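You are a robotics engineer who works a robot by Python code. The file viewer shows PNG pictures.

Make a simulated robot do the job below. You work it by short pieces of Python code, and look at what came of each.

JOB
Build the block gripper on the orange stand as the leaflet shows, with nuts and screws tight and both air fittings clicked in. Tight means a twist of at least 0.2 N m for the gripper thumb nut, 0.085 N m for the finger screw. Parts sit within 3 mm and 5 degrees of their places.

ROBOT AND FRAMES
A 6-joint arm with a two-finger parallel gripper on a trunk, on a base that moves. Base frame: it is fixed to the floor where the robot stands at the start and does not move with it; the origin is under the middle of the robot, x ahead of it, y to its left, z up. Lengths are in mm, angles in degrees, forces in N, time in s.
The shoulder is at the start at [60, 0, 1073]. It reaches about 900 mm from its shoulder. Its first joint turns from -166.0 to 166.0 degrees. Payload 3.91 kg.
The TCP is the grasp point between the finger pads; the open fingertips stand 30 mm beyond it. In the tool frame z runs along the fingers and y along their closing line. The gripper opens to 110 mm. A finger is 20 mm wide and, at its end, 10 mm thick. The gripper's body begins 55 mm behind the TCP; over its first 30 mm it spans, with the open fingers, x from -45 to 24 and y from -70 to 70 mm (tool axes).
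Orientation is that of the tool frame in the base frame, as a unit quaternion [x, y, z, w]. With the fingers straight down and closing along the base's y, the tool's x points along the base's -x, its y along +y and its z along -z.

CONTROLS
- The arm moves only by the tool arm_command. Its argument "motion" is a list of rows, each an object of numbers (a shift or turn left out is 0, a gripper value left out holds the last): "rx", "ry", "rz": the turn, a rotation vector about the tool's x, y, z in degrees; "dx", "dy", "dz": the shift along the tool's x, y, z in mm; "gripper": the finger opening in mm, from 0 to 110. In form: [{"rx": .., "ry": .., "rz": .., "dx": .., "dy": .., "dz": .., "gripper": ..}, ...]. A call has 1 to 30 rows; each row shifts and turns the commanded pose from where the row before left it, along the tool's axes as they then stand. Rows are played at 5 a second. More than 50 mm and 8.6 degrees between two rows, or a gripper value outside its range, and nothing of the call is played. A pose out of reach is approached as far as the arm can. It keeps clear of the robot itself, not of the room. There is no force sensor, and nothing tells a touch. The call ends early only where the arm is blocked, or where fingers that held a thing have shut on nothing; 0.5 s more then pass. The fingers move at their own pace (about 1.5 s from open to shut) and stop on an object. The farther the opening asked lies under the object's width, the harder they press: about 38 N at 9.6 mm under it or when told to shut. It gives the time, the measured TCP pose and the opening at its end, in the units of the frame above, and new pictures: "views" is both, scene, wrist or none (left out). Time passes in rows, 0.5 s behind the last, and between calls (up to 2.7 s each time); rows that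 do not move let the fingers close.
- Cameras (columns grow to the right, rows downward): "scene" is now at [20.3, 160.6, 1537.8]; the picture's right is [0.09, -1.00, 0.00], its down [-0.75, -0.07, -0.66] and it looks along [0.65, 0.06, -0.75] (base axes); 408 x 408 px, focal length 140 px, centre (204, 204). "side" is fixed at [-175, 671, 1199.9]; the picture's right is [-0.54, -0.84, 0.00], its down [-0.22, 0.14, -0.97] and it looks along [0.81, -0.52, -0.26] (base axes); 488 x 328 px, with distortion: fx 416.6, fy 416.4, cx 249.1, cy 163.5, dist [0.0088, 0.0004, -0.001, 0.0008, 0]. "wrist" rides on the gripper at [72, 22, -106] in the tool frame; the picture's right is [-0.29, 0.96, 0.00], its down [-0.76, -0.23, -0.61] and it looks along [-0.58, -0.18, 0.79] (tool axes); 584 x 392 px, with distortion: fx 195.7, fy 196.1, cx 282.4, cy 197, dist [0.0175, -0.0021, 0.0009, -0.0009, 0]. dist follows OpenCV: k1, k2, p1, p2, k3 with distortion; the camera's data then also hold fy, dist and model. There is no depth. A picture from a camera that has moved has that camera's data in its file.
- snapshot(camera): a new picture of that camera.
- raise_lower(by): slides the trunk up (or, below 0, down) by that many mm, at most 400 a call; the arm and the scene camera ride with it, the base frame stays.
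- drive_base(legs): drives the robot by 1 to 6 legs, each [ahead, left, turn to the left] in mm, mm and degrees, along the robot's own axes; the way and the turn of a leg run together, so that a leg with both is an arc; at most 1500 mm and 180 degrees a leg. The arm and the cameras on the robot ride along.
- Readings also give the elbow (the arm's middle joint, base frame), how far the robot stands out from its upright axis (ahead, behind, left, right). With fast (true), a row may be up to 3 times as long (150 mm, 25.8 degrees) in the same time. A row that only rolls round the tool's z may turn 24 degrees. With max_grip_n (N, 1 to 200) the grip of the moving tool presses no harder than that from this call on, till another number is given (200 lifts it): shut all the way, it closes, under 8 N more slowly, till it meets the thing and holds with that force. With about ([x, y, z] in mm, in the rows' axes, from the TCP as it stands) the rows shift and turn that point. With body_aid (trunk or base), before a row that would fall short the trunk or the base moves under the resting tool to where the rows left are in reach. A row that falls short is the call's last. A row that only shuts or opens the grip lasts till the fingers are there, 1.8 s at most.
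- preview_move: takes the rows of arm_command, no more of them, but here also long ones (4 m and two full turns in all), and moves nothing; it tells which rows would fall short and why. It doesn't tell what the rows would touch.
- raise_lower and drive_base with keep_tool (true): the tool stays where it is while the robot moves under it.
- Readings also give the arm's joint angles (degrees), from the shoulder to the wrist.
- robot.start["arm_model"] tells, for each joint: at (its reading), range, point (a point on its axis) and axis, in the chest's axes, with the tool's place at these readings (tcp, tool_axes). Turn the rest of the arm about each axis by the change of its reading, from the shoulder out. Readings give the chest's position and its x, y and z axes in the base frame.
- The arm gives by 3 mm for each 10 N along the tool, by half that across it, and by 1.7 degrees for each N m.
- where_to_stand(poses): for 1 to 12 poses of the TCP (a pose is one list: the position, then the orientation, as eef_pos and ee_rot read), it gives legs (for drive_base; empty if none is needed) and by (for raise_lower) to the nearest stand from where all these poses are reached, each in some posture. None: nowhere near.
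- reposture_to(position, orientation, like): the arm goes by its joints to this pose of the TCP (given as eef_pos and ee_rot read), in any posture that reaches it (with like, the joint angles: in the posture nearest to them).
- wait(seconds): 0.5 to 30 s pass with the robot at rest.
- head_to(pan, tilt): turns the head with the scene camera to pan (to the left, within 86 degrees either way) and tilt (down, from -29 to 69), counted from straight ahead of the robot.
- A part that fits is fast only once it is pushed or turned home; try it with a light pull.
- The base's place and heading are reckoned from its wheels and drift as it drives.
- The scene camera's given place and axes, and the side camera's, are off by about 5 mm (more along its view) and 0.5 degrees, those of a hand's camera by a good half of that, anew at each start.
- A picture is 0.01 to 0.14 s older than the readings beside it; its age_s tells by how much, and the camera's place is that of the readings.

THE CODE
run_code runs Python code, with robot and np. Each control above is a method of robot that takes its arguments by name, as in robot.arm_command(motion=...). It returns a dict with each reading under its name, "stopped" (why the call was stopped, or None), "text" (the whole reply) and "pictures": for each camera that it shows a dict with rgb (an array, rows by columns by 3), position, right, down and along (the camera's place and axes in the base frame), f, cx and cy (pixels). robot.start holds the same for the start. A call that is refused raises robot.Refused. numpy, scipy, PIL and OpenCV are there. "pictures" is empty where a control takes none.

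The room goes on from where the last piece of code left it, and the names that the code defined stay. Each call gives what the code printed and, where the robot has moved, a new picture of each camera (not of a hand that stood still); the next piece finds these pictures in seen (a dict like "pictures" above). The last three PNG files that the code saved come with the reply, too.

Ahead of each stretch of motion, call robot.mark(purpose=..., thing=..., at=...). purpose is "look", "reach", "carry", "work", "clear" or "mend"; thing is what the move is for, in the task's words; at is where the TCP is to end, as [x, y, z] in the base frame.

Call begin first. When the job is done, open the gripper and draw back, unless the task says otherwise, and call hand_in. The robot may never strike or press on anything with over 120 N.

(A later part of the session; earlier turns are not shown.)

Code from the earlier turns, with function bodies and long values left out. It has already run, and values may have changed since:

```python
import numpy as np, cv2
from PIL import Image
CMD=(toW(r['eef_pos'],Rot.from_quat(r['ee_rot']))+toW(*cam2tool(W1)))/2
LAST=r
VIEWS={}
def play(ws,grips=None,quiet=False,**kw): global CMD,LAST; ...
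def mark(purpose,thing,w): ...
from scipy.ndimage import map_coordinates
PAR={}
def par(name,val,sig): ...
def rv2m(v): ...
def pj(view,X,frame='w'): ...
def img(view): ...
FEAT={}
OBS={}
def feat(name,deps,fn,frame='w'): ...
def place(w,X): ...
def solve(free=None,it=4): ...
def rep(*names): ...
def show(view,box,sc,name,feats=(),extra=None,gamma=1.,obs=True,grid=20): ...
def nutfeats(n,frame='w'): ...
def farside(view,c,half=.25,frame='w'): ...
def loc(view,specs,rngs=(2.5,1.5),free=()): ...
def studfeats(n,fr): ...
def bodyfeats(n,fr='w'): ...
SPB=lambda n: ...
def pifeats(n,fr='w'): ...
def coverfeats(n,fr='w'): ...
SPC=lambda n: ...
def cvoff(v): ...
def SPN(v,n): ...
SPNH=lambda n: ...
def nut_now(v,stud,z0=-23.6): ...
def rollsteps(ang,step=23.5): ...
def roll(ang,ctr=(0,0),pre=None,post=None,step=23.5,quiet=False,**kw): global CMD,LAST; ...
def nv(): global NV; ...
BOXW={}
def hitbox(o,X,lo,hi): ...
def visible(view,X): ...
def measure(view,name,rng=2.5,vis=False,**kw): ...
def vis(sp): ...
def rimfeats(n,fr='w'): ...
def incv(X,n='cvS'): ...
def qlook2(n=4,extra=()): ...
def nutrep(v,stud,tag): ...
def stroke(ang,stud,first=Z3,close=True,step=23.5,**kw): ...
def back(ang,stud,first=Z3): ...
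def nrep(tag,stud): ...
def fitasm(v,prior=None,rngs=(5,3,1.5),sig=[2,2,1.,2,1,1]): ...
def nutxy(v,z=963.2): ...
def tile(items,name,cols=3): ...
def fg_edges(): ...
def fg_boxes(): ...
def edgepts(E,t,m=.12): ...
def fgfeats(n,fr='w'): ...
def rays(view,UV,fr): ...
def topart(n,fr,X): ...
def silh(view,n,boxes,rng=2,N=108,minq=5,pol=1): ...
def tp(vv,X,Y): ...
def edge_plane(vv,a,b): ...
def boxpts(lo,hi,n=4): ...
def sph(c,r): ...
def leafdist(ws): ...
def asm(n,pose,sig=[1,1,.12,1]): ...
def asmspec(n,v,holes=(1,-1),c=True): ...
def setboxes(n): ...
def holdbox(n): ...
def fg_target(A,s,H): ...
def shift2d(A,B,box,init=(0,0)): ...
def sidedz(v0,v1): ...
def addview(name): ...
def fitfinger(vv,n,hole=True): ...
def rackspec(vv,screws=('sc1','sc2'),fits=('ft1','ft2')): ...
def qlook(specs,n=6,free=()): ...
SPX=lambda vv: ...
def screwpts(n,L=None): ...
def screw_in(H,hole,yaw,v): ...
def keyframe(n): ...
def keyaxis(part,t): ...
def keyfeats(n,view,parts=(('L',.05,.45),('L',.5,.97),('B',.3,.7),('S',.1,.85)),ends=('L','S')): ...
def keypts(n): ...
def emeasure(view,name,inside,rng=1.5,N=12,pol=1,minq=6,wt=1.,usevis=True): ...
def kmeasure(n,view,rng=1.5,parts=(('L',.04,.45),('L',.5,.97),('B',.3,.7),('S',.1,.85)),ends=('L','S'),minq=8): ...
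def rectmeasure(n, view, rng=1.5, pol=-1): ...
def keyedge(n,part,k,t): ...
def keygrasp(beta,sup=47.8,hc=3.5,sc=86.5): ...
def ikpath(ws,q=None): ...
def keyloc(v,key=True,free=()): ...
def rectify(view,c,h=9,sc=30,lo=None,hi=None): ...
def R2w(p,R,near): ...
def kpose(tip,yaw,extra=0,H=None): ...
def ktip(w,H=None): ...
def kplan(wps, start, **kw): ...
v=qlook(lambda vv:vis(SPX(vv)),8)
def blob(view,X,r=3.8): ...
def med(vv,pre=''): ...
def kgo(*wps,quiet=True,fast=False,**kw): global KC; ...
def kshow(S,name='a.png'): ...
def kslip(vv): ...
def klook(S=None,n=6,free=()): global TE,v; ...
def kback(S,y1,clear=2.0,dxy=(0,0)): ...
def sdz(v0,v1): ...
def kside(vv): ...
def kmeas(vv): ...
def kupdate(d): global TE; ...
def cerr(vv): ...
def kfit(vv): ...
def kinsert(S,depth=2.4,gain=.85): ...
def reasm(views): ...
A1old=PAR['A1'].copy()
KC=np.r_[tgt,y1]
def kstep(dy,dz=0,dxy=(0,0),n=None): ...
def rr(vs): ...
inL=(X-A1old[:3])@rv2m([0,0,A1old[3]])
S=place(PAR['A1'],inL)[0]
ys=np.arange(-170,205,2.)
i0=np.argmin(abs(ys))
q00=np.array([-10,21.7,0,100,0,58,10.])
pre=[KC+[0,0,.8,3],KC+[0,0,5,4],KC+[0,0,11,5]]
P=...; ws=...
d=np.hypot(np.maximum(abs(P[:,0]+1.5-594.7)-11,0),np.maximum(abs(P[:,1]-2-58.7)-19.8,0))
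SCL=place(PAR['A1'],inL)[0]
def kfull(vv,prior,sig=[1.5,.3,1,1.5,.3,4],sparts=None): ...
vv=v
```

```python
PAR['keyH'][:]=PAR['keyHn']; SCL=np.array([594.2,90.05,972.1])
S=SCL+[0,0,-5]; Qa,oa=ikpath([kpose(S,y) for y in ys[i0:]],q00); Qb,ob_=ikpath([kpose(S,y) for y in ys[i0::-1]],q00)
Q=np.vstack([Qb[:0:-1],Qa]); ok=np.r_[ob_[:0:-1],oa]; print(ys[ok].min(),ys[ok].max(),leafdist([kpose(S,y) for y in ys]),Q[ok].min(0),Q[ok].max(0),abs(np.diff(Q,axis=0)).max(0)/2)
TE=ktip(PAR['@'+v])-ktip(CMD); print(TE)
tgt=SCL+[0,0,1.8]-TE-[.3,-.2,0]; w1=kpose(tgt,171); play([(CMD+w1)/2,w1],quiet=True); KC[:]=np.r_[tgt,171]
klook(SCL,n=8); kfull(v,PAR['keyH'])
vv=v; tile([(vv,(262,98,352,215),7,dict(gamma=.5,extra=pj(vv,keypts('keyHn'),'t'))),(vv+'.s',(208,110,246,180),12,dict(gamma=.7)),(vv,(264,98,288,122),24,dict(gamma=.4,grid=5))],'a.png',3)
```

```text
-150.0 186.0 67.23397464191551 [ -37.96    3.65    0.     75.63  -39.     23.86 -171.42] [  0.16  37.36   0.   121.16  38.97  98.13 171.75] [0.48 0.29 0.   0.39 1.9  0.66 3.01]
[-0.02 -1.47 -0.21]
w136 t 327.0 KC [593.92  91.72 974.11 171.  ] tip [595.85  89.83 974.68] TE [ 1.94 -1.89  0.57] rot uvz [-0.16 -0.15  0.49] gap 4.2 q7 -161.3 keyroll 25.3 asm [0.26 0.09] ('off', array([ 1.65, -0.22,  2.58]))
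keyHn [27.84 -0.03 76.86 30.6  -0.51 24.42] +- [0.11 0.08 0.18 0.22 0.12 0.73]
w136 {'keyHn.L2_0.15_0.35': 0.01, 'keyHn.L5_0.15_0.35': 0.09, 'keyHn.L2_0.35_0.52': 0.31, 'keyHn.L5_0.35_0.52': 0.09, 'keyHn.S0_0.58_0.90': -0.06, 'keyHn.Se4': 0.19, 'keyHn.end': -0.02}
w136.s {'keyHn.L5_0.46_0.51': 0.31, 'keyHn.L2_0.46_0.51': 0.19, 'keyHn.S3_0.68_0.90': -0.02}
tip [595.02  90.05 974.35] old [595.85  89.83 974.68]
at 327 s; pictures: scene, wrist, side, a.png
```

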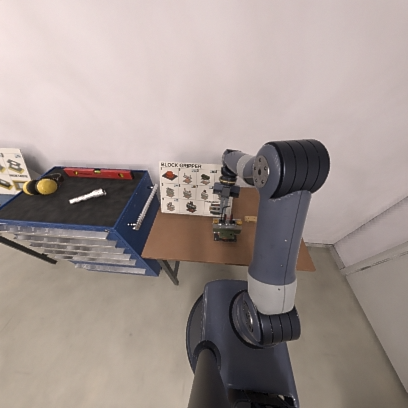

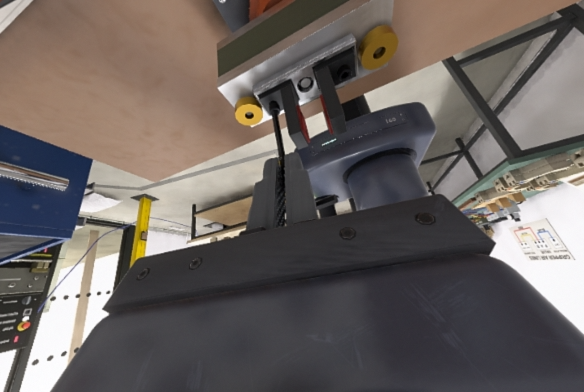

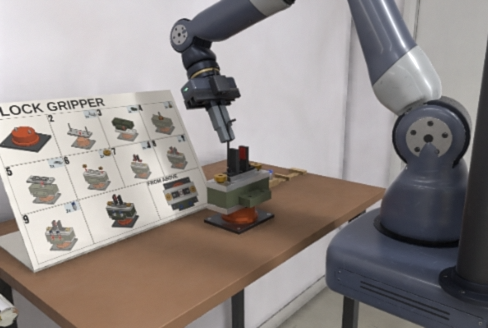

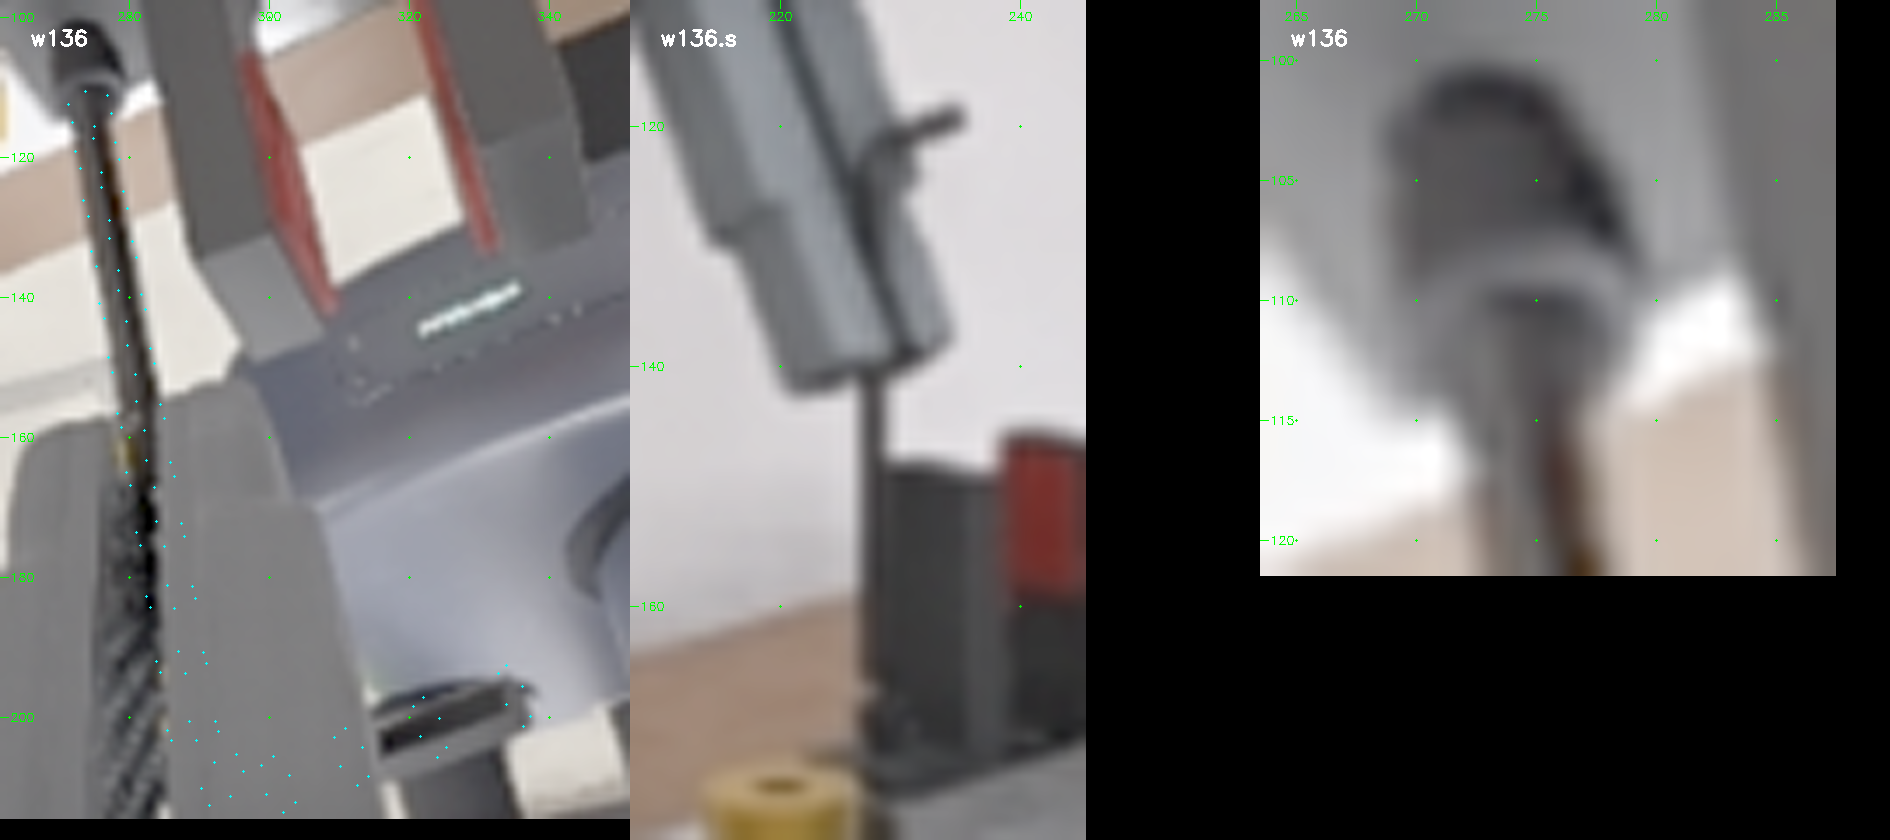

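```python
def sedge(vv,rows,c0=226.6):
    I=img(vv+'.s').astype(float).mean(2); x=np.arange(c0-2.5,c0+2.5,.05); out=[]
    for r in rows:
        a=map_coordinates(I,[0*x+r,x],order=3); g=a[:-20]-a[20:]; out.append(x[10:-10][g.argmax()])
    return np.round(out,2)
print(sedge(v,range(158,172)))
PAR['keyH'][:]=[28.2,0.02,76.4,31,-.53,24]; KC[:3]=ktip(CMD); TE=ktip(PAR['@'+v])-KC[:3]; print(KC[:3]+TE)
mark('work','screw the left finger screw down with the hex key',kpose(SCL+[0,0,-4],-130))
kinsert(SCL,2.2,gain=.85); T=klook(SCL); kshow(SCL); print(sedge(v,range(158,172)))
```

```text
[226.6  226.55 226.55 226.55 226.55 226.55 226.55 226.55 226.65 227.95 226.8  226.45 226.5  226.65]
[595.55  89.92 974.56]
w137 t 327.9 KC [592.47  91.92 969.27 169.  ] tip [593.63  89.96 970.62] TE [ 1.16 -1.97  1.35] rot uvz [-0.14  0.35  0.58] gap 4.2 q7 -160.1 keyroll 25.1 asm [0.25 0.07] ('off', array([-0.57, -0.09, -1.48]))
[227.45 227.4  227.4  227.35 227.4  227.45 227.5  227.55 227.6  227.55 226.8  226.45 226.5  226.65]
at 328 s; pictures: scene, wrist, side, a.png
```

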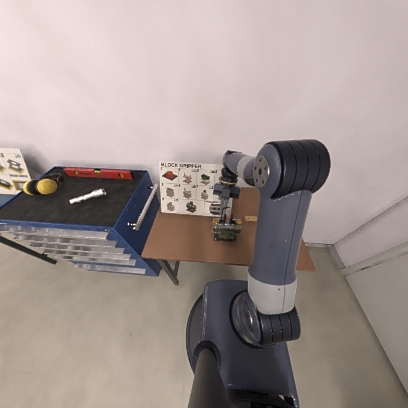

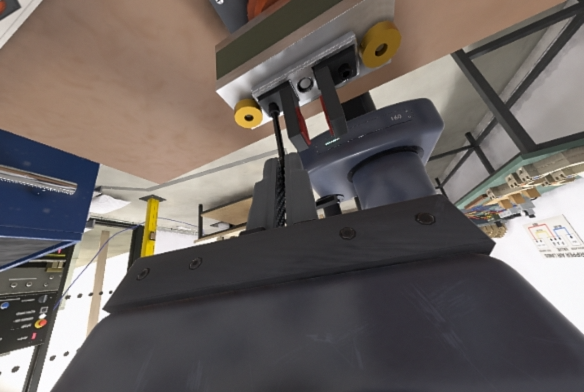

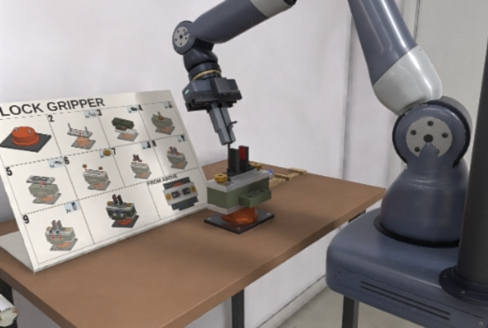

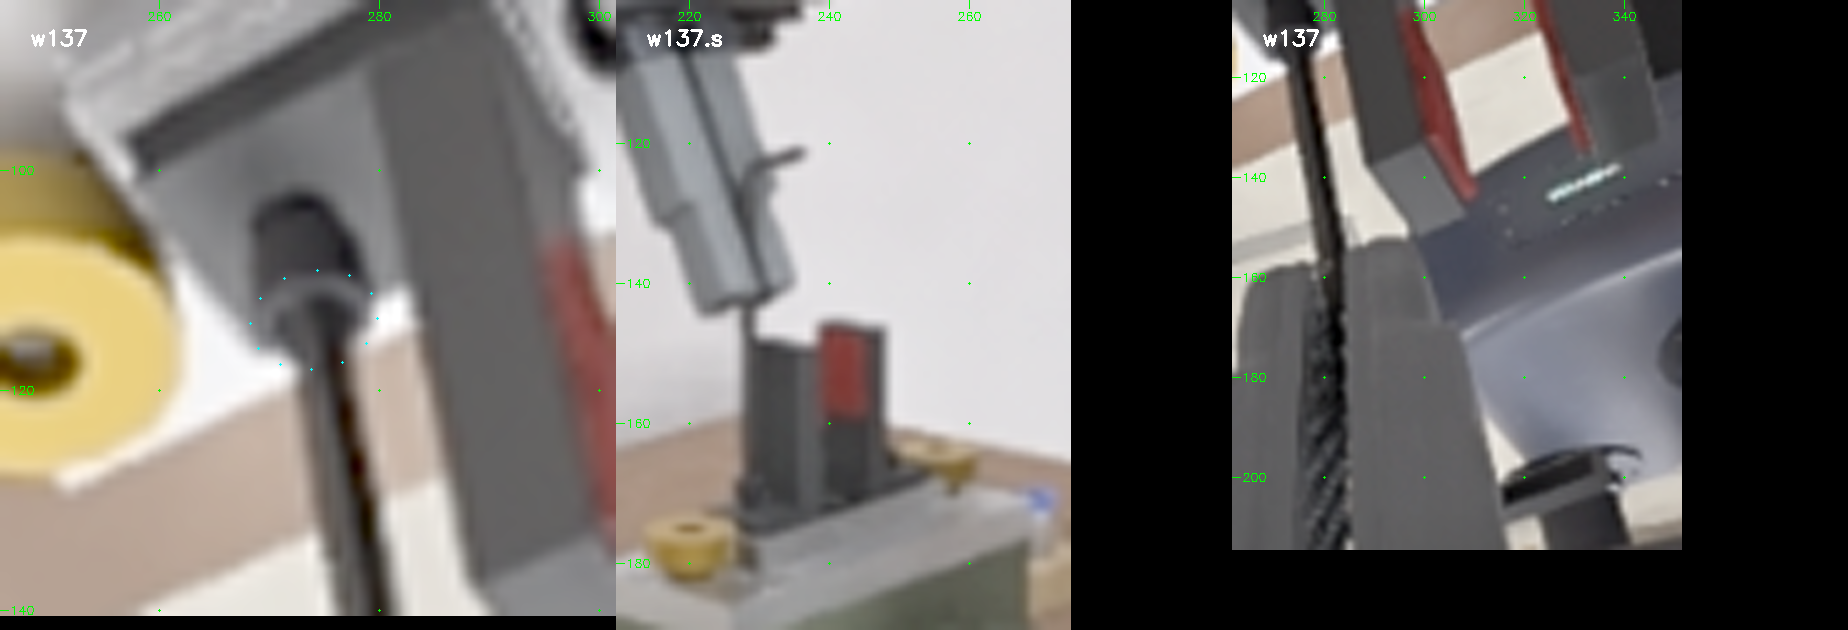

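```python
CXY=np.array([593.0,91.95]); zb=969.2
kgo(np.r_[CXY,zb-1.8,150],np.r_[CXY,zb-2,115],wmax=8.4,acc=28,blend=10); T=klook(SCL); print('pull',cerr(v)); LV=[v]
if T[2]<970:
    kgo(np.r_[CXY+np.clip(cerr(v)*.3,-.4,.4),T[2]-2.2,-20],wmax=8,acc=28); T=klook(SCL); print('pull',cerr(v)); LV.append(v)
kshow(SCL)
```

```text
w138 t 329.8 KC [593.    91.95 967.2  115.  ] tip [594.2   90.89 968.63] TE [ 1.2  -1.06  1.43] rot uvz [ 0.18 -0.06  0.38] gap 4.2 q7 -125.5 keyroll 22.2 asm [0.28 0.06] ('off', array([-0.  ,  0.84, -3.47]))
pull [0.14 0.41]
w139 t 333.9 KC [593.04  92.07 966.43 -20.  ] tip [595.16  89.85 968.72] TE [ 2.11 -2.22  2.3 ] rot uvz [-0.26 -0.36  0.14] gap 4.2 q7 79.1 keyroll 22.8 asm [0.63 0.06] ('off', array([ 0.96, -0.2 , -3.38]))
pull [ 0.82 -0.58]
at 334 s; pictures: scene, wrist, side, a.png
```

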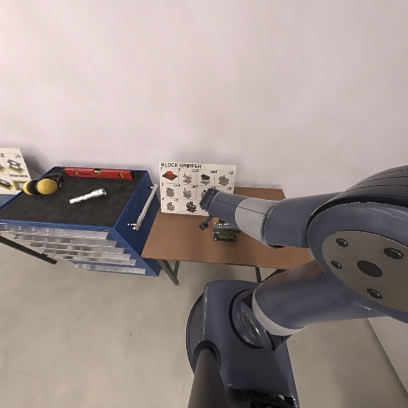

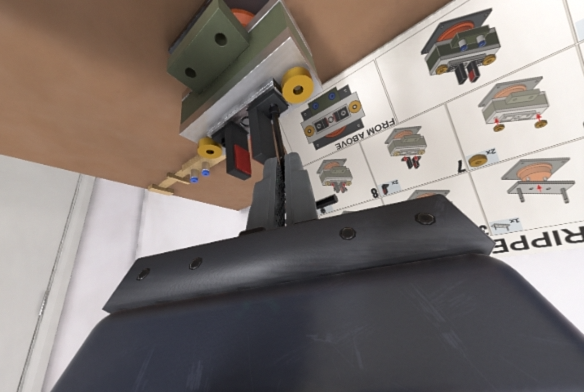

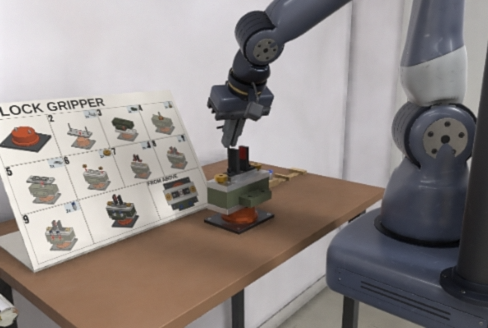

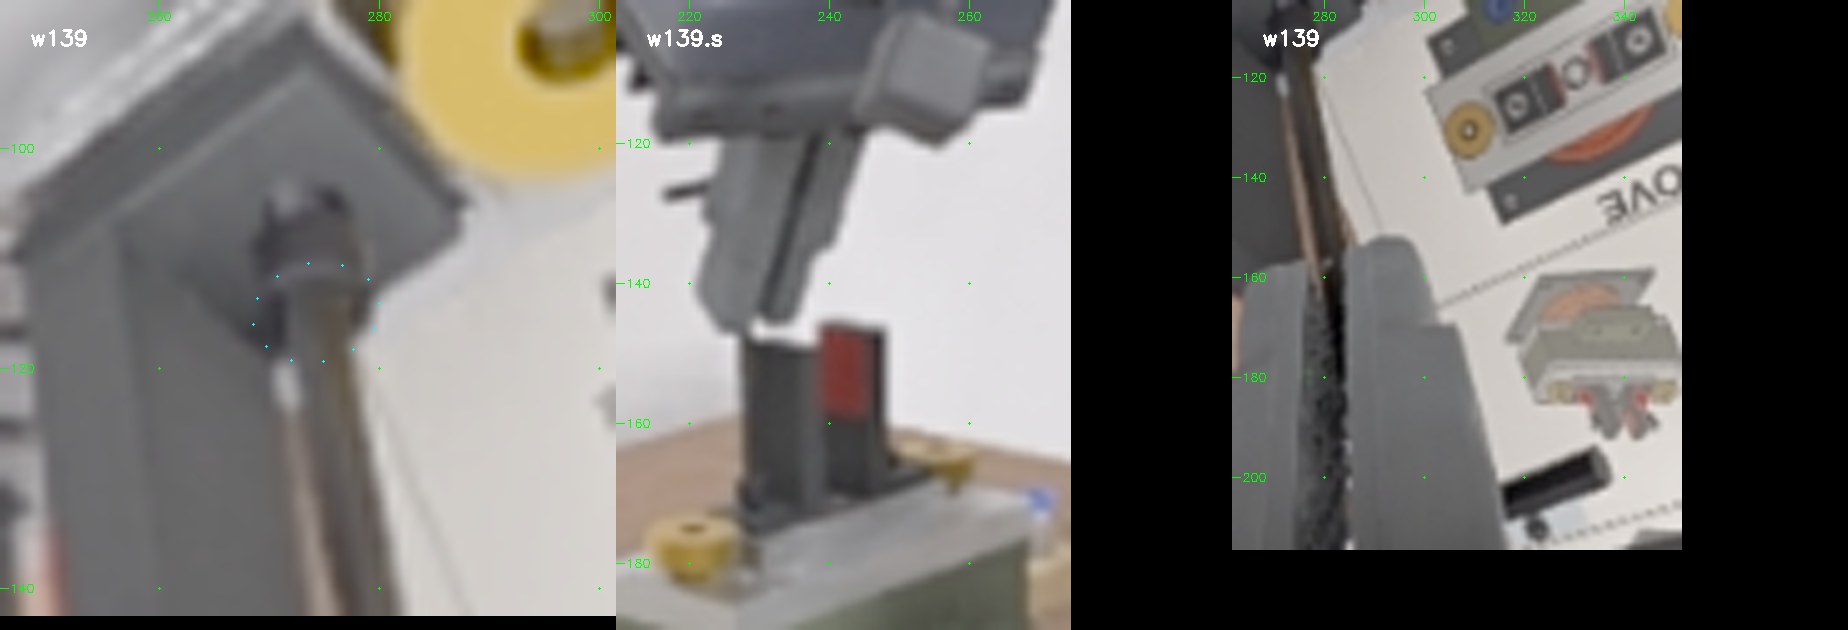

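```python
def kshift(dh,ds=0):
    global TE
    p=PAR['keyH']; b=np.radians(p[3]); p[0]+=dh*np.cos(b)-ds*np.sin(b); p[2]+=-dh*np.sin(b)-ds*np.cos(b); KC[:3]=ktip(CMD); TE=ktip(PAR['@'+v])-KC[:3]
import io,contextlib
def klookL(n=6):
    global TE
    with contextlib.redirect_stdout(io.StringIO()): klook(None,n); reasm([v])
    SCL[:2]=place(PAR['A1'],inL)[0][:2]; T=ktip(PAR['@'+v]); TE=T-KC[:3]; p=VIEWS[v]; p['A1']=PAR['A1'].copy(); p['S']=SCL.copy(); p['T']=T; p['roll']=PAR['keyHn'][5]
    hh=-np.array([np.cos(np.radians(KC[3])),np.sin(np.radians(KC[3]))]); p['offh']=(T-SCL)[:2]@hh
    print(v,'t',LAST['time_s'],'yaw %.0f'%KC[3],'tipz %.2f'%T[2],'off',T-SCL,'offh %.2f'%p['offh'],'TE',TE,'rot',p['ang'],'gap',LAST['finger_gap'],'roll %.1f'%p['roll'],'asm',p['sh'],PAR['A1'][[0,1,3]]); return T
def tight(): return VIEWS[v]['ang'][2]>1.0 or abs(LAST['finger_gap']-4.2)>.35
kshift(.8); CXY=np.array([592.9,91.9])
kgo(np.r_[CXY,966.3,-135],wmax=8.4,acc=28); T=klookL(); LV.append(v); print('pull',cerr(v)); kshow(SCL,'b.png')
assert not tight()
kshift(np.clip(-VIEWS[v]['offh']*.6+.1,-.4,.6)); zb=968.3; SCL[2]=zb+3
kback(SCL,170,clear=2.8,dxy=np.array([592.2,92.0])-KC[:2]); klookL(); print(sedge(v,range(160,172))); kshow(SCL)
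```

```text
w140 t 337.1 yaw -135 tipz 969.15 off [ 0.24  0.29 -2.95] offh 0.38 TE [ 0.81 -1.72  2.85] rot [-0.69  0.21  0.35] gap 4.2 roll 20.7 asm [0.64 0.13] [594.32  58.51  91.27]
pull [-0.48 -1.57]
w141 t 342.3 yaw 170 tipz 975.74 off [1.49 0.8  4.44] offh 1.33 TE [ 2.58 -1.28  2.64] rot [-0.34 -0.13  0.59] gap 4.2 roll 23.2 asm [0.62 0.11] [594.21  58.55  91.38]
[226.5  226.45 226.5  226.5  226.45 226.5  226.5  228.55 226.95 226.6  226.6  226.65]
at 342 s; pictures: scene, wrist, side, b.png, a.png
```

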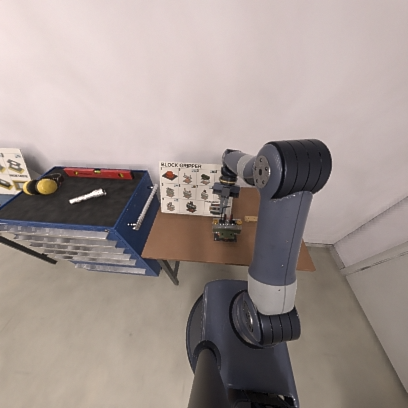

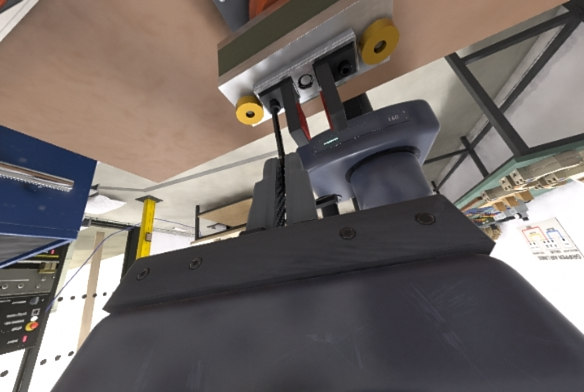

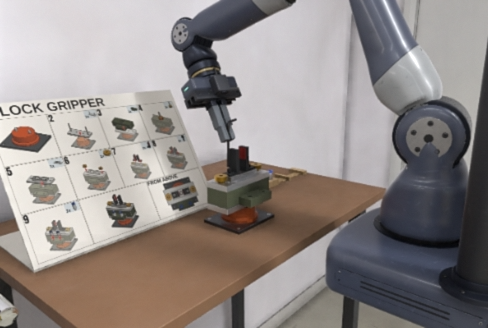

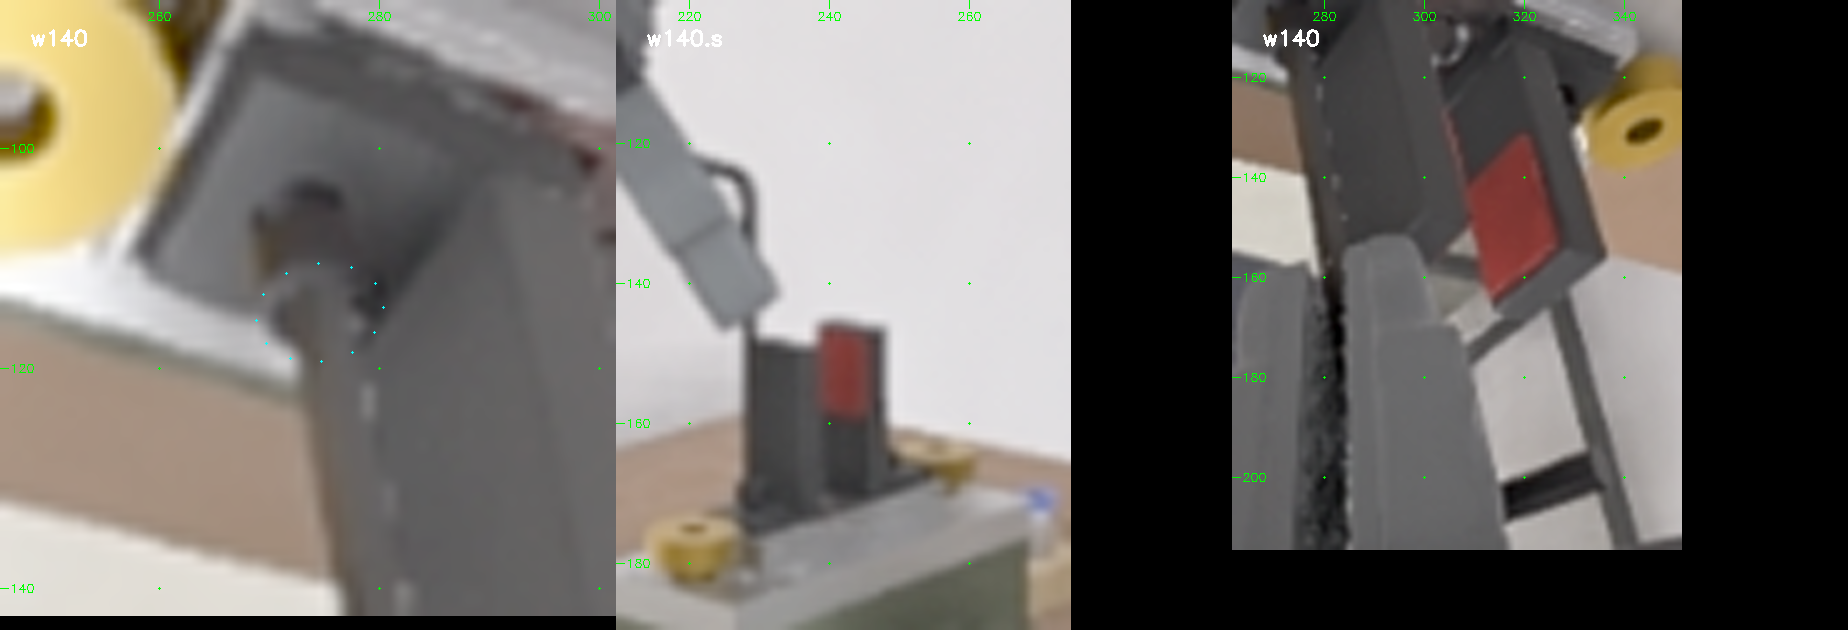

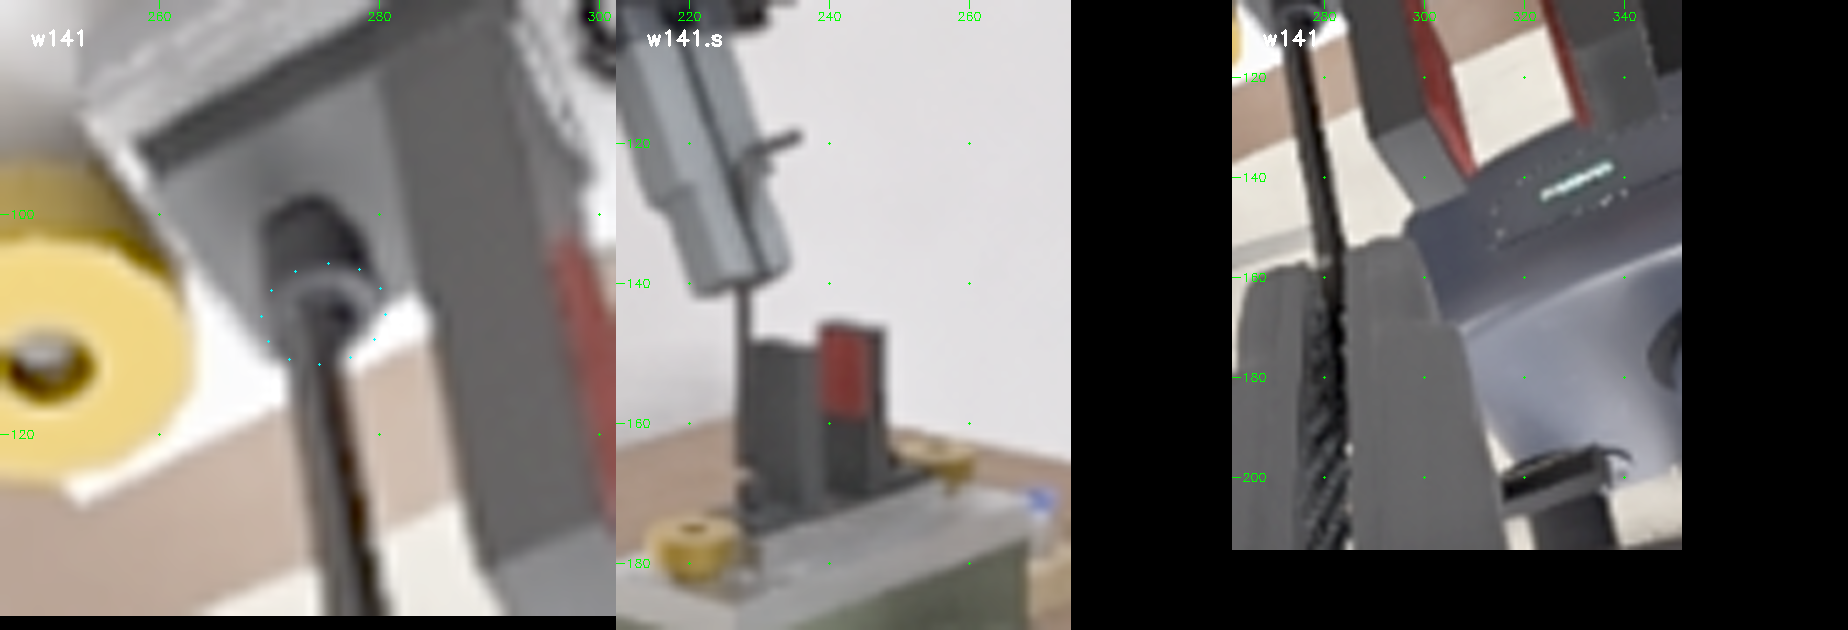

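```python
kfull(v,PAR['keyH'],[.7,.1,.5,.5,.1,2])
def addfingers(vv):
    """the uprights as further landmarks, riding on the assembly"""
    keep={k:BOXW.pop(k) for k in ('fL','fLf','fR','fRf')}
    for n in('fL','fR'):
        PAR[n][:]=np.r_[place(PAR['A1'],FIN[n][:3])[0],FIN[n][3]+PAR['A1'][3]]
    BOXW.update(keep)
FIN={n:np.r_[(PAR[n][:3]-A1old[:3])@rv2m([0,0,A1old[3]]),PAR[n][3]-A1old[3]] for n in('fL','fR')}; addfingers(v)
show(v,(200,0,420,170),6,'b.png',feats=[n for n,_ in SPX(v)],extra=np.vstack([pj(v,FEAT[n+'.e'][1]((np.arange(108)+.5)/108)) for n in('fL','fR')]),gamma=.8)
for vv in ('w135','w136','w137','w138','w139','w140','w141'):
    p=VIEWS[vv]; print(vv,'eef',p['eef']-p['cmd'],'cam',p['camw']-p['cmd'],'fit',PAR['@'+vv]-p['cmd'])
print(LAST['text'])
```

```text
keyHn [29.05  0.02 76.38 31.34 -0.51 22.37] +- [0.32 0.06 0.16 0.32 0.07 0.54]
w141 {'keyHn.L2_0.15_0.35': -0.01, 'keyHn.L5_0.15_0.35': 0.1, 'keyHn.L2_0.35_0.52': 0.24, 'keyHn.L5_0.35_0.52': -0.0, 'keyHn.S0_0.58_0.90': -0.13, 'keyHn.Se4': 0.02}
w141.s {'keyHn.L5_0.45_0.50': 0.3, 'keyHn.L2_0.45_0.50': 0.2, 'keyHn.S3_0.68_0.90': 0.01}
tip [594.84  90.7  975.33] old [594.78  90.72 975.74]
w135 eef [-0.07 -0.43 -0.64  0.42 -0.41 -0.07] cam [ 0.65 -1.55  0.11  0.58 -0.45 -0.08] fit [ 0.52 -1.33 -0.26  0.42 -0.36 -0.1 ]
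w136 eef [ 0.91 -0.78  0.49  0.52  0.19 -0.13] cam [ 2.28 -1.83  1.67  0.44  0.15 -0.16] fit [ 1.75 -1.55  0.62  0.33  0.18 -0.17]
w137 eef [ 2.04 -0.08  3.03  0.45 -0.37 -0.31] cam [ 2.18 -2.01  3.09  0.53 -0.3  -0.18] fit [ 1.65 -1.62  1.28  0.42 -0.29 -0.24]
w138 eef [ 1.42 -0.71  3.09  0.46 -0.15  0.16] cam [ 1.97 -1.94  3.63  0.59 -0.1   0.31] fit [ 1.29 -1.25  1.39  0.41 -0.14  0.08]
w139 eef [ 0.89 -2.01  2.86  0.31 -0.45  0.22] cam [ 2.94 -1.78  2.87  0.44 -0.38  0.32] fit [ 1.54 -2.01  2.18  0.05 -0.44  0.01]
w140 eef [-0.11 -1.91  3.29  0.09 -0.61 -0.41] cam [ 1.14 -0.23  4.21  0.17 -0.64 -0.33] fit [ 0.98 -0.77  2.7   0.28 -0.57 -0.36]
w141 eef [ 2.12 -0.39  3.39  0.35  0.21 -0.45] cam [ 2.71 -0.64  2.99  0.59  0.16 -0.3 ] fit [ 2.44 -0.69  2.69  0.4   0.17 -0.35]
time_s: 342.3
eef_pos: [552.8, 269.2, 1056.5]
ee_rot: [0.962, 0.07, -0.265, 0.018]
finger_gap: 4.2
joint angles: [-11.9, 34.5, 0.0, 77.9, 11.0, 96.4, -160.4]
elbow: [398.0, 136.6, 1387.6]
joints allow a turn about the tool's z of: [330.0, -10.0]
trunk travel left (down, up): [-513.0, 77.0]
robot x, y, heading: [181.5, 25.9, 17.7]
stands out: [589.0, 296.0, 296.0, 296.0]
chest position: [181.9, 27.3, 1072.5]
chest axes: [[0.9531, 0.3026, -0.0008], [-0.3026, 0.9531, -0.0008], [0.0005, 0.001, 1.0]]
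head pan, tilt: [5.1, 48.9]
at 342 s; pictures: b.png
```

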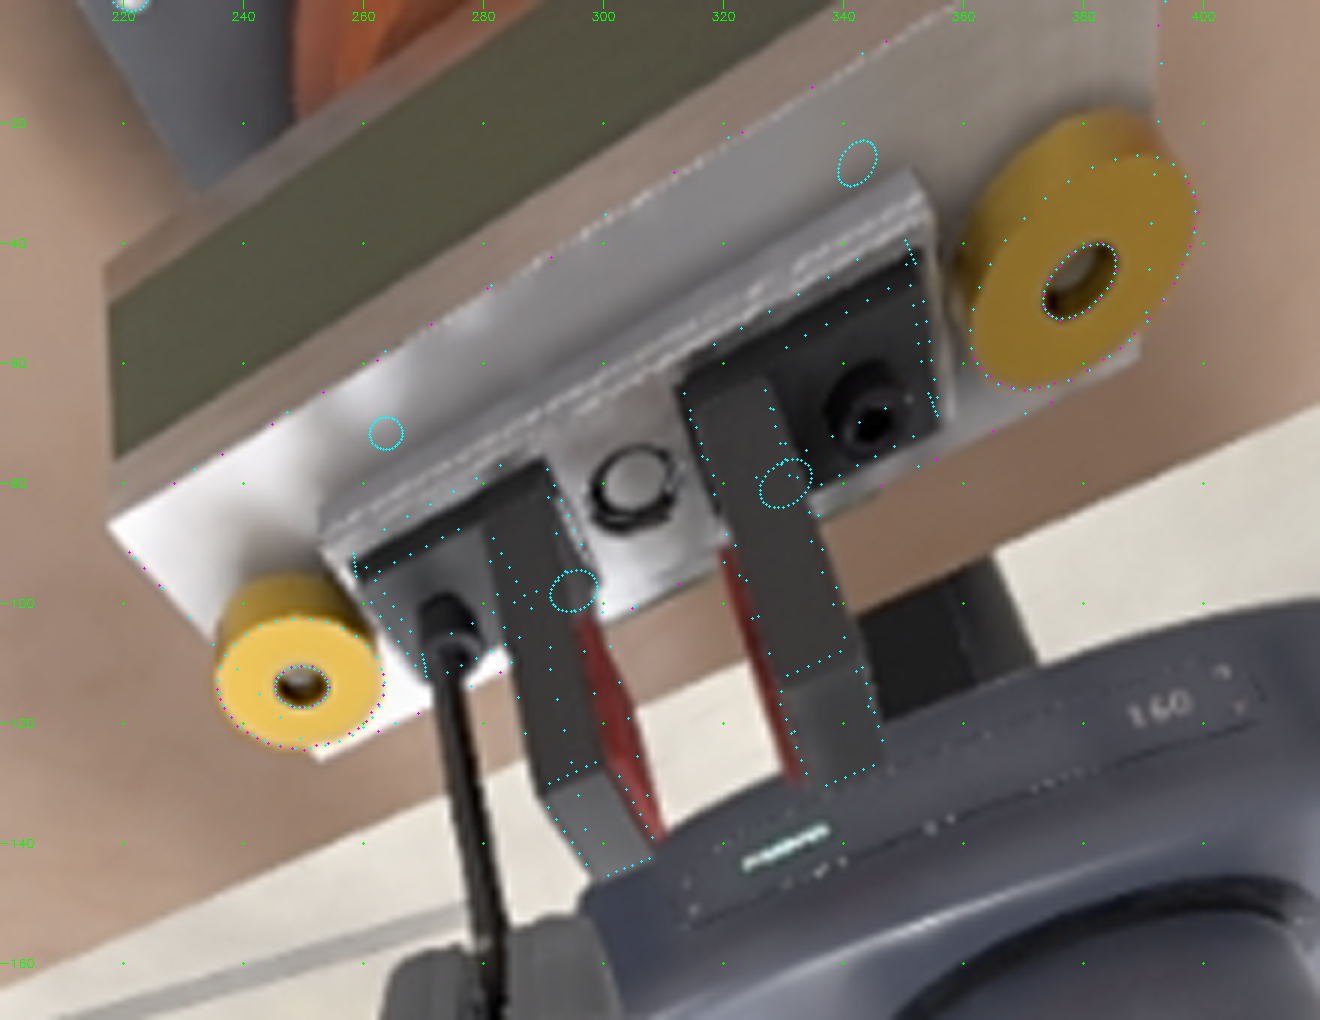

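```python
PAR['keyH'][:]=[29.0,0.02,76.3,31.2,-.5,22.7]; kshift(0)
def kinsertL(depth=2.5):
    d=(SCL-(KC[:3]+TE))[:2]*[1,.85]+[.55,0]; c=KC[:2]+d; y=KC[3]; e=1.2; S=SCL
    P=[np.r_[c,S[2]+1-e,y],np.r_[c,S[2]-.7-e,y-.5],np.r_[c,S[2]-depth-e,y-2]]
    play([kpose(p[:3],p[3]) for p in P],quiet=True); KC[:]=P[-1]; T=klookL(); return T[2]<S[2]-1.2
def strokeL(zb,end=-135):
    kgo(np.r_[CXY,zb-1.9,150],np.r_[CXY,zb-2.2,100],wmax=8.4,acc=28,blend=10); klookL(); LV.append(v); print('  pull',cerr(v))
    if tight() or end>=100: return
    kgo(np.r_[CXY+[.2,-.1],zb-2.5,-20],np.r_[CXY+[0,-.4],zb-2.8,end],wmax=8.4,acc=28); klookL(); LV.append(v); print('  pull',cerr(v))
CXY=np.array([592.3,91.6])
if kinsertL(): strokeL(zb)
kshow(SCL)
```

```text
w142 t 343.3 yaw 168 tipz 970.58 off [-0.28 -0.06 -0.72] offh -0.26 TE [ 1.74 -1.26  2.98] rot [0.05 0.48 0.41] gap 3.9 roll 26.6 asm [0.62 0.14] [594.27  58.75  91.5 ]
at 343 s; pictures: scene, wrist, side, a.png
```

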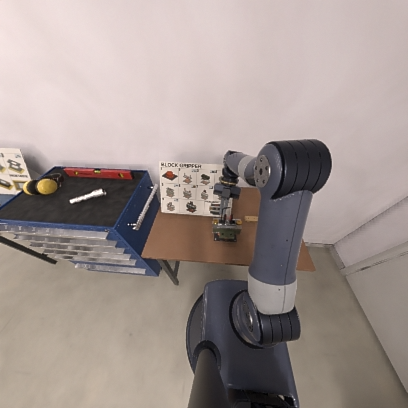

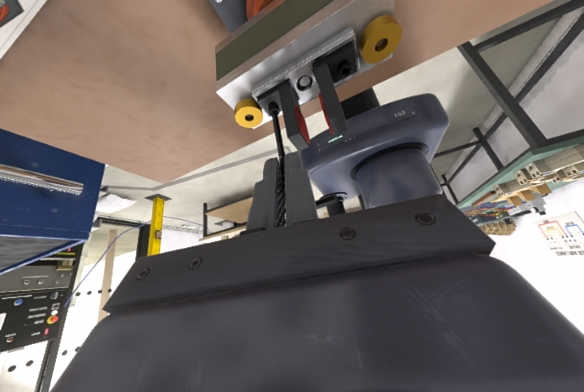

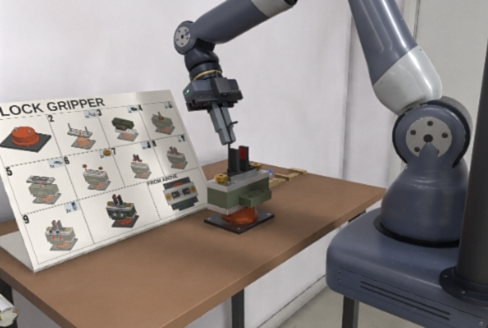

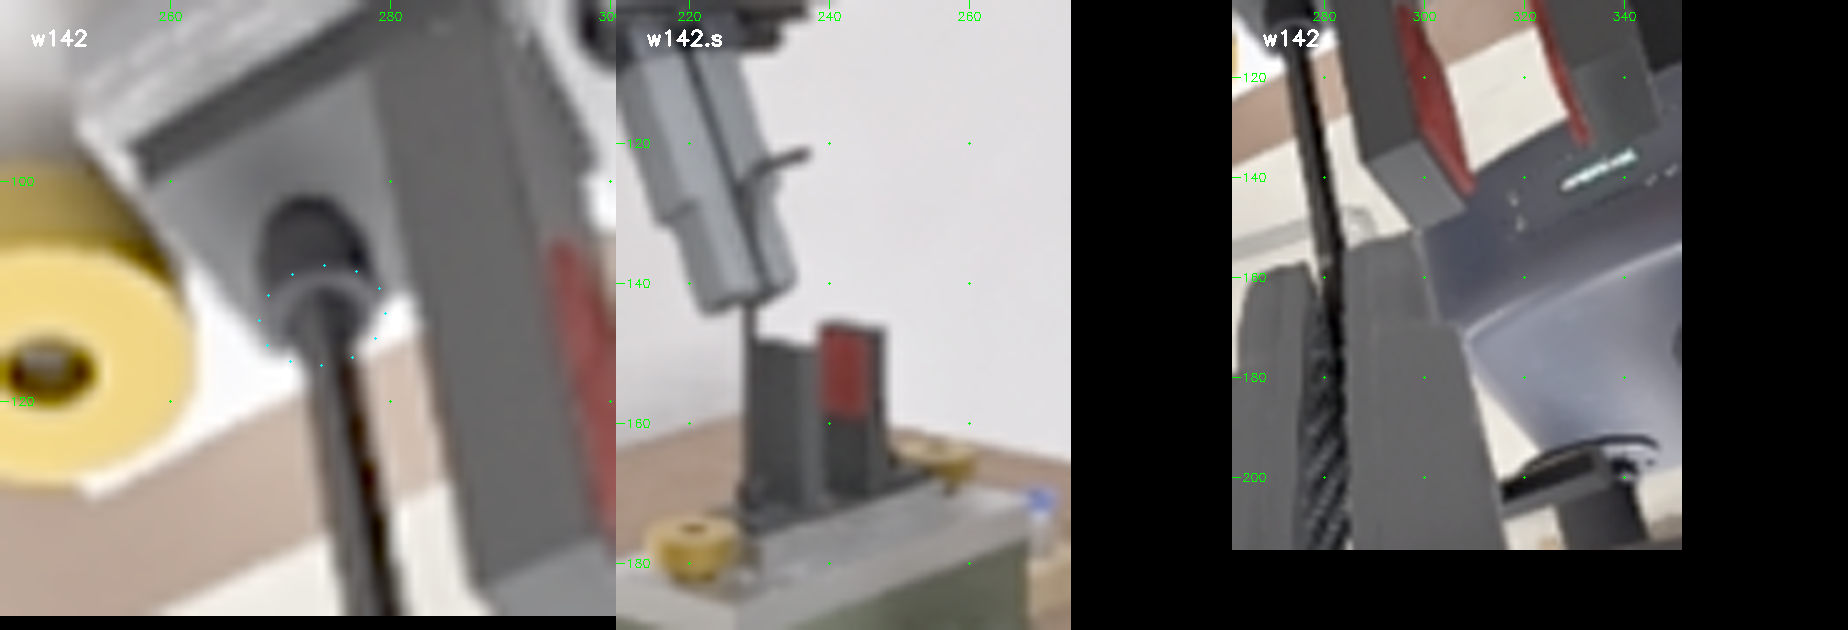

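```python
def tight(): return VIEWS[v]['ang'][2]>1.0
kstep(-3,-1.5,(.3,0)); T=klookL()
if T[2]<969.8: strokeL(zb-.5)
kshow(SCL)
```

```text
w143 t 343.9 yaw 165 tipz 969.20 off [-0.66  0.21 -2.1 ] offh -0.69 TE [ 1.05 -0.77  3.1 ] rot [0.19 0.37 0.54] gap 3.9 roll 21.8 asm [0.61 0.11] [594.15  58.97  91.32]
w144 t 346.1 yaw 100 tipz 968.72 off [ 0.07  0.93 -2.58] offh -0.91 TE [ 1.25 -0.35  3.12] rot [ 0.03 -0.26  0.27] gap 3.9 roll 21.9 asm [0.53 0.11] [594.21  58.95  91.02]
  pull [0.58 0.07]
w145 t 352.3 yaw -135 tipz 969.01 off [ 0.03 -0.66 -2.29] offh -0.44 TE [ 1.24 -1.99  4.01] rot [-0.85  0.37  0.44] gap 3.9 roll 23.3 asm [0.64 0.14] [594.37  58.49  91.29]
  pull [-0.83 -1.92]
at 352 s; pictures: scene, wrist, side, a.png
```

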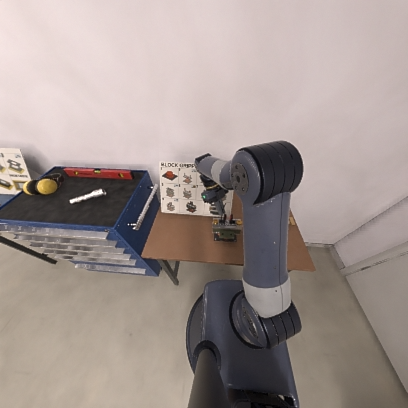

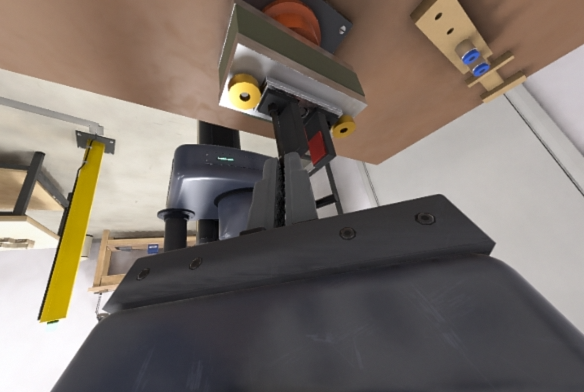

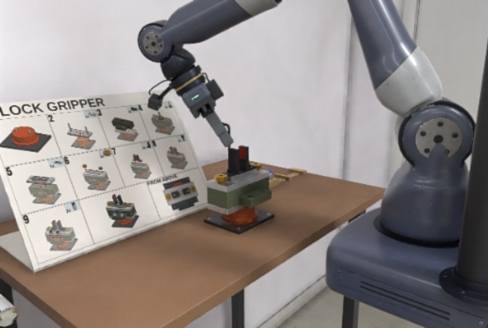

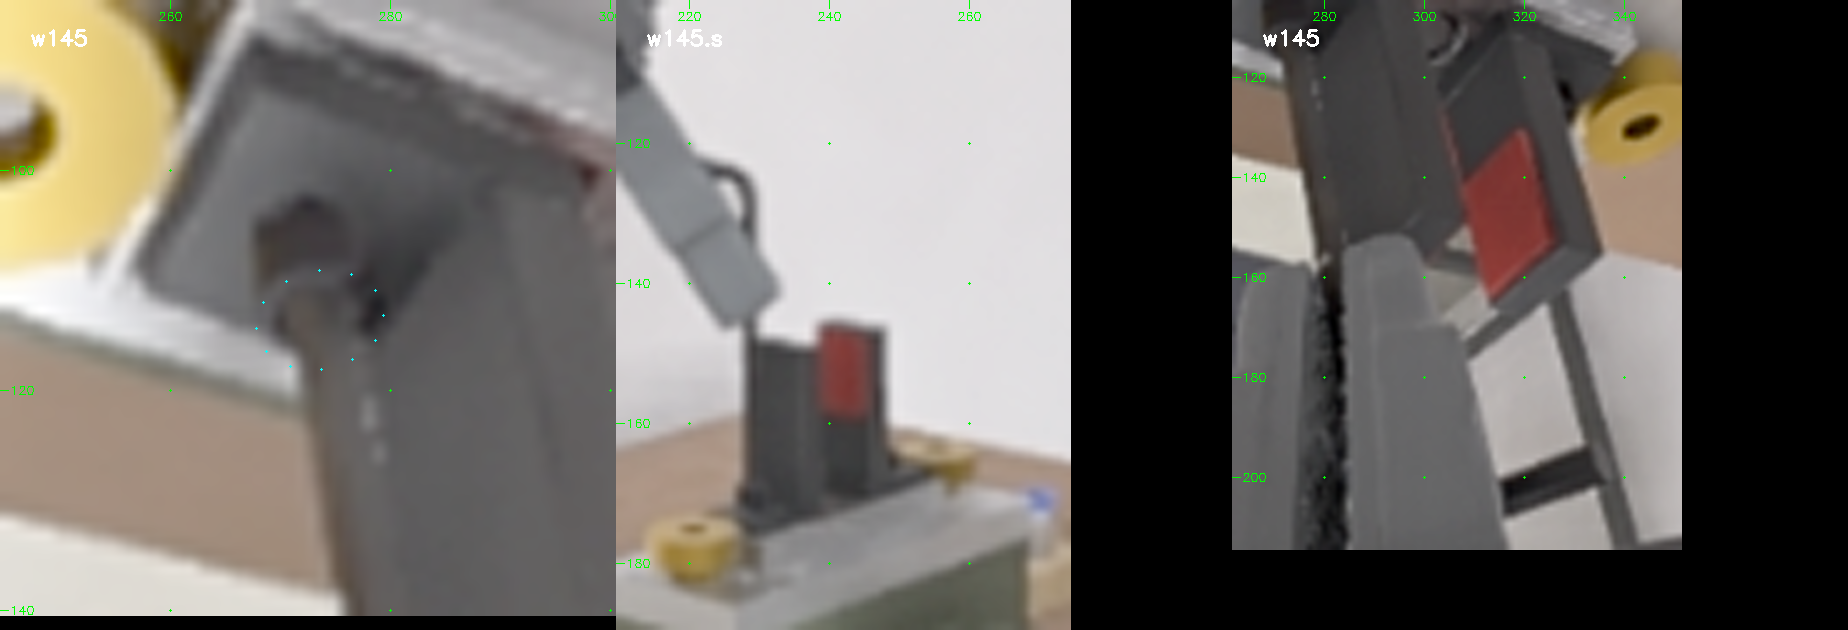

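```python
vs_=['w102','w135','w137','w138','w140','w141','w144','w145']
tile([(n+'.s',(220,160,236,178),28,dict(gamma=.6,grid=2)) for n in vs_],'a.png',4)
for n in vs_: I=img(n+'.s').astype(float).mean(2); print(n,(I[164:174,226]/I[160:164,220:224].mean()*100).round(),(I[164:174,227]/I[160:164,220:224].mean()*100).round())
print('bend',shift2d(img('w140.s'),img('w145.s'),(224,119,234,131)),'finger',shift2d(img('w140.s'),img('w145.s'),(208,128,226,149)))
ims=[rectify(n,np.r_[VIEWS[n].get('S',[594.2,90.05])[:2],961.6],h=12,sc=16,lo=5,hi=70) for n in('w137','w141','w143','w138','w144','w140','w145','w139')]
Image.fromarray(np.vstack([np.hstack(ims[:4]),np.hstack(ims[4:])])).save('b.png')
```

```text
w102 [ 94.  95. 100.  97.  82.  79.  80.  77.  63.  54.] [92. 94. 98. 85. 48. 34. 36. 41. 43. 45.]
w135 [35. 31. 51. 89. 85. 78. 78. 77. 60. 53.] [28. 30. 51. 82. 60. 38. 35. 42. 46. 45.]
w137 [ 94.  97. 100.  98.  85.  79.  79.  77.  61.  53.] [80. 85. 89. 84. 59. 39. 37. 43. 46. 46.]
w138 [ 94.  94. 100.  98.  86.  79.  80.  78.  61.  54.] [76. 77. 86. 83. 60. 39. 36. 43. 46. 46.]
w140 [ 96.  97. 101. 101.  95.  91.  88.  82.  63.  54.] [90. 92. 97. 95. 78. 51. 40. 41. 45. 45.]
w141 [80. 80. 86. 98. 95. 91. 89. 84. 64. 55.] [44. 42. 54. 88. 76. 51. 43. 45. 47. 47.]
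w144 [ 95.  95. 100. 101.  95.  91.  88.  82.  64.  56.] [86. 85. 89. 94. 78. 52. 42. 43. 47. 46.]
w145 [ 97.  97. 101. 102.  98.  93.  88.  82.  63.  54.] [91. 91. 97. 96. 85. 59. 42. 40. 43. 44.]
bend (array([0.1 , 0.21]), 0.9901074486759249) finger (array([ 0.2 , -0.21]), 0.9988841330843545)
at 352 s; pictures: a.png, b.png
```

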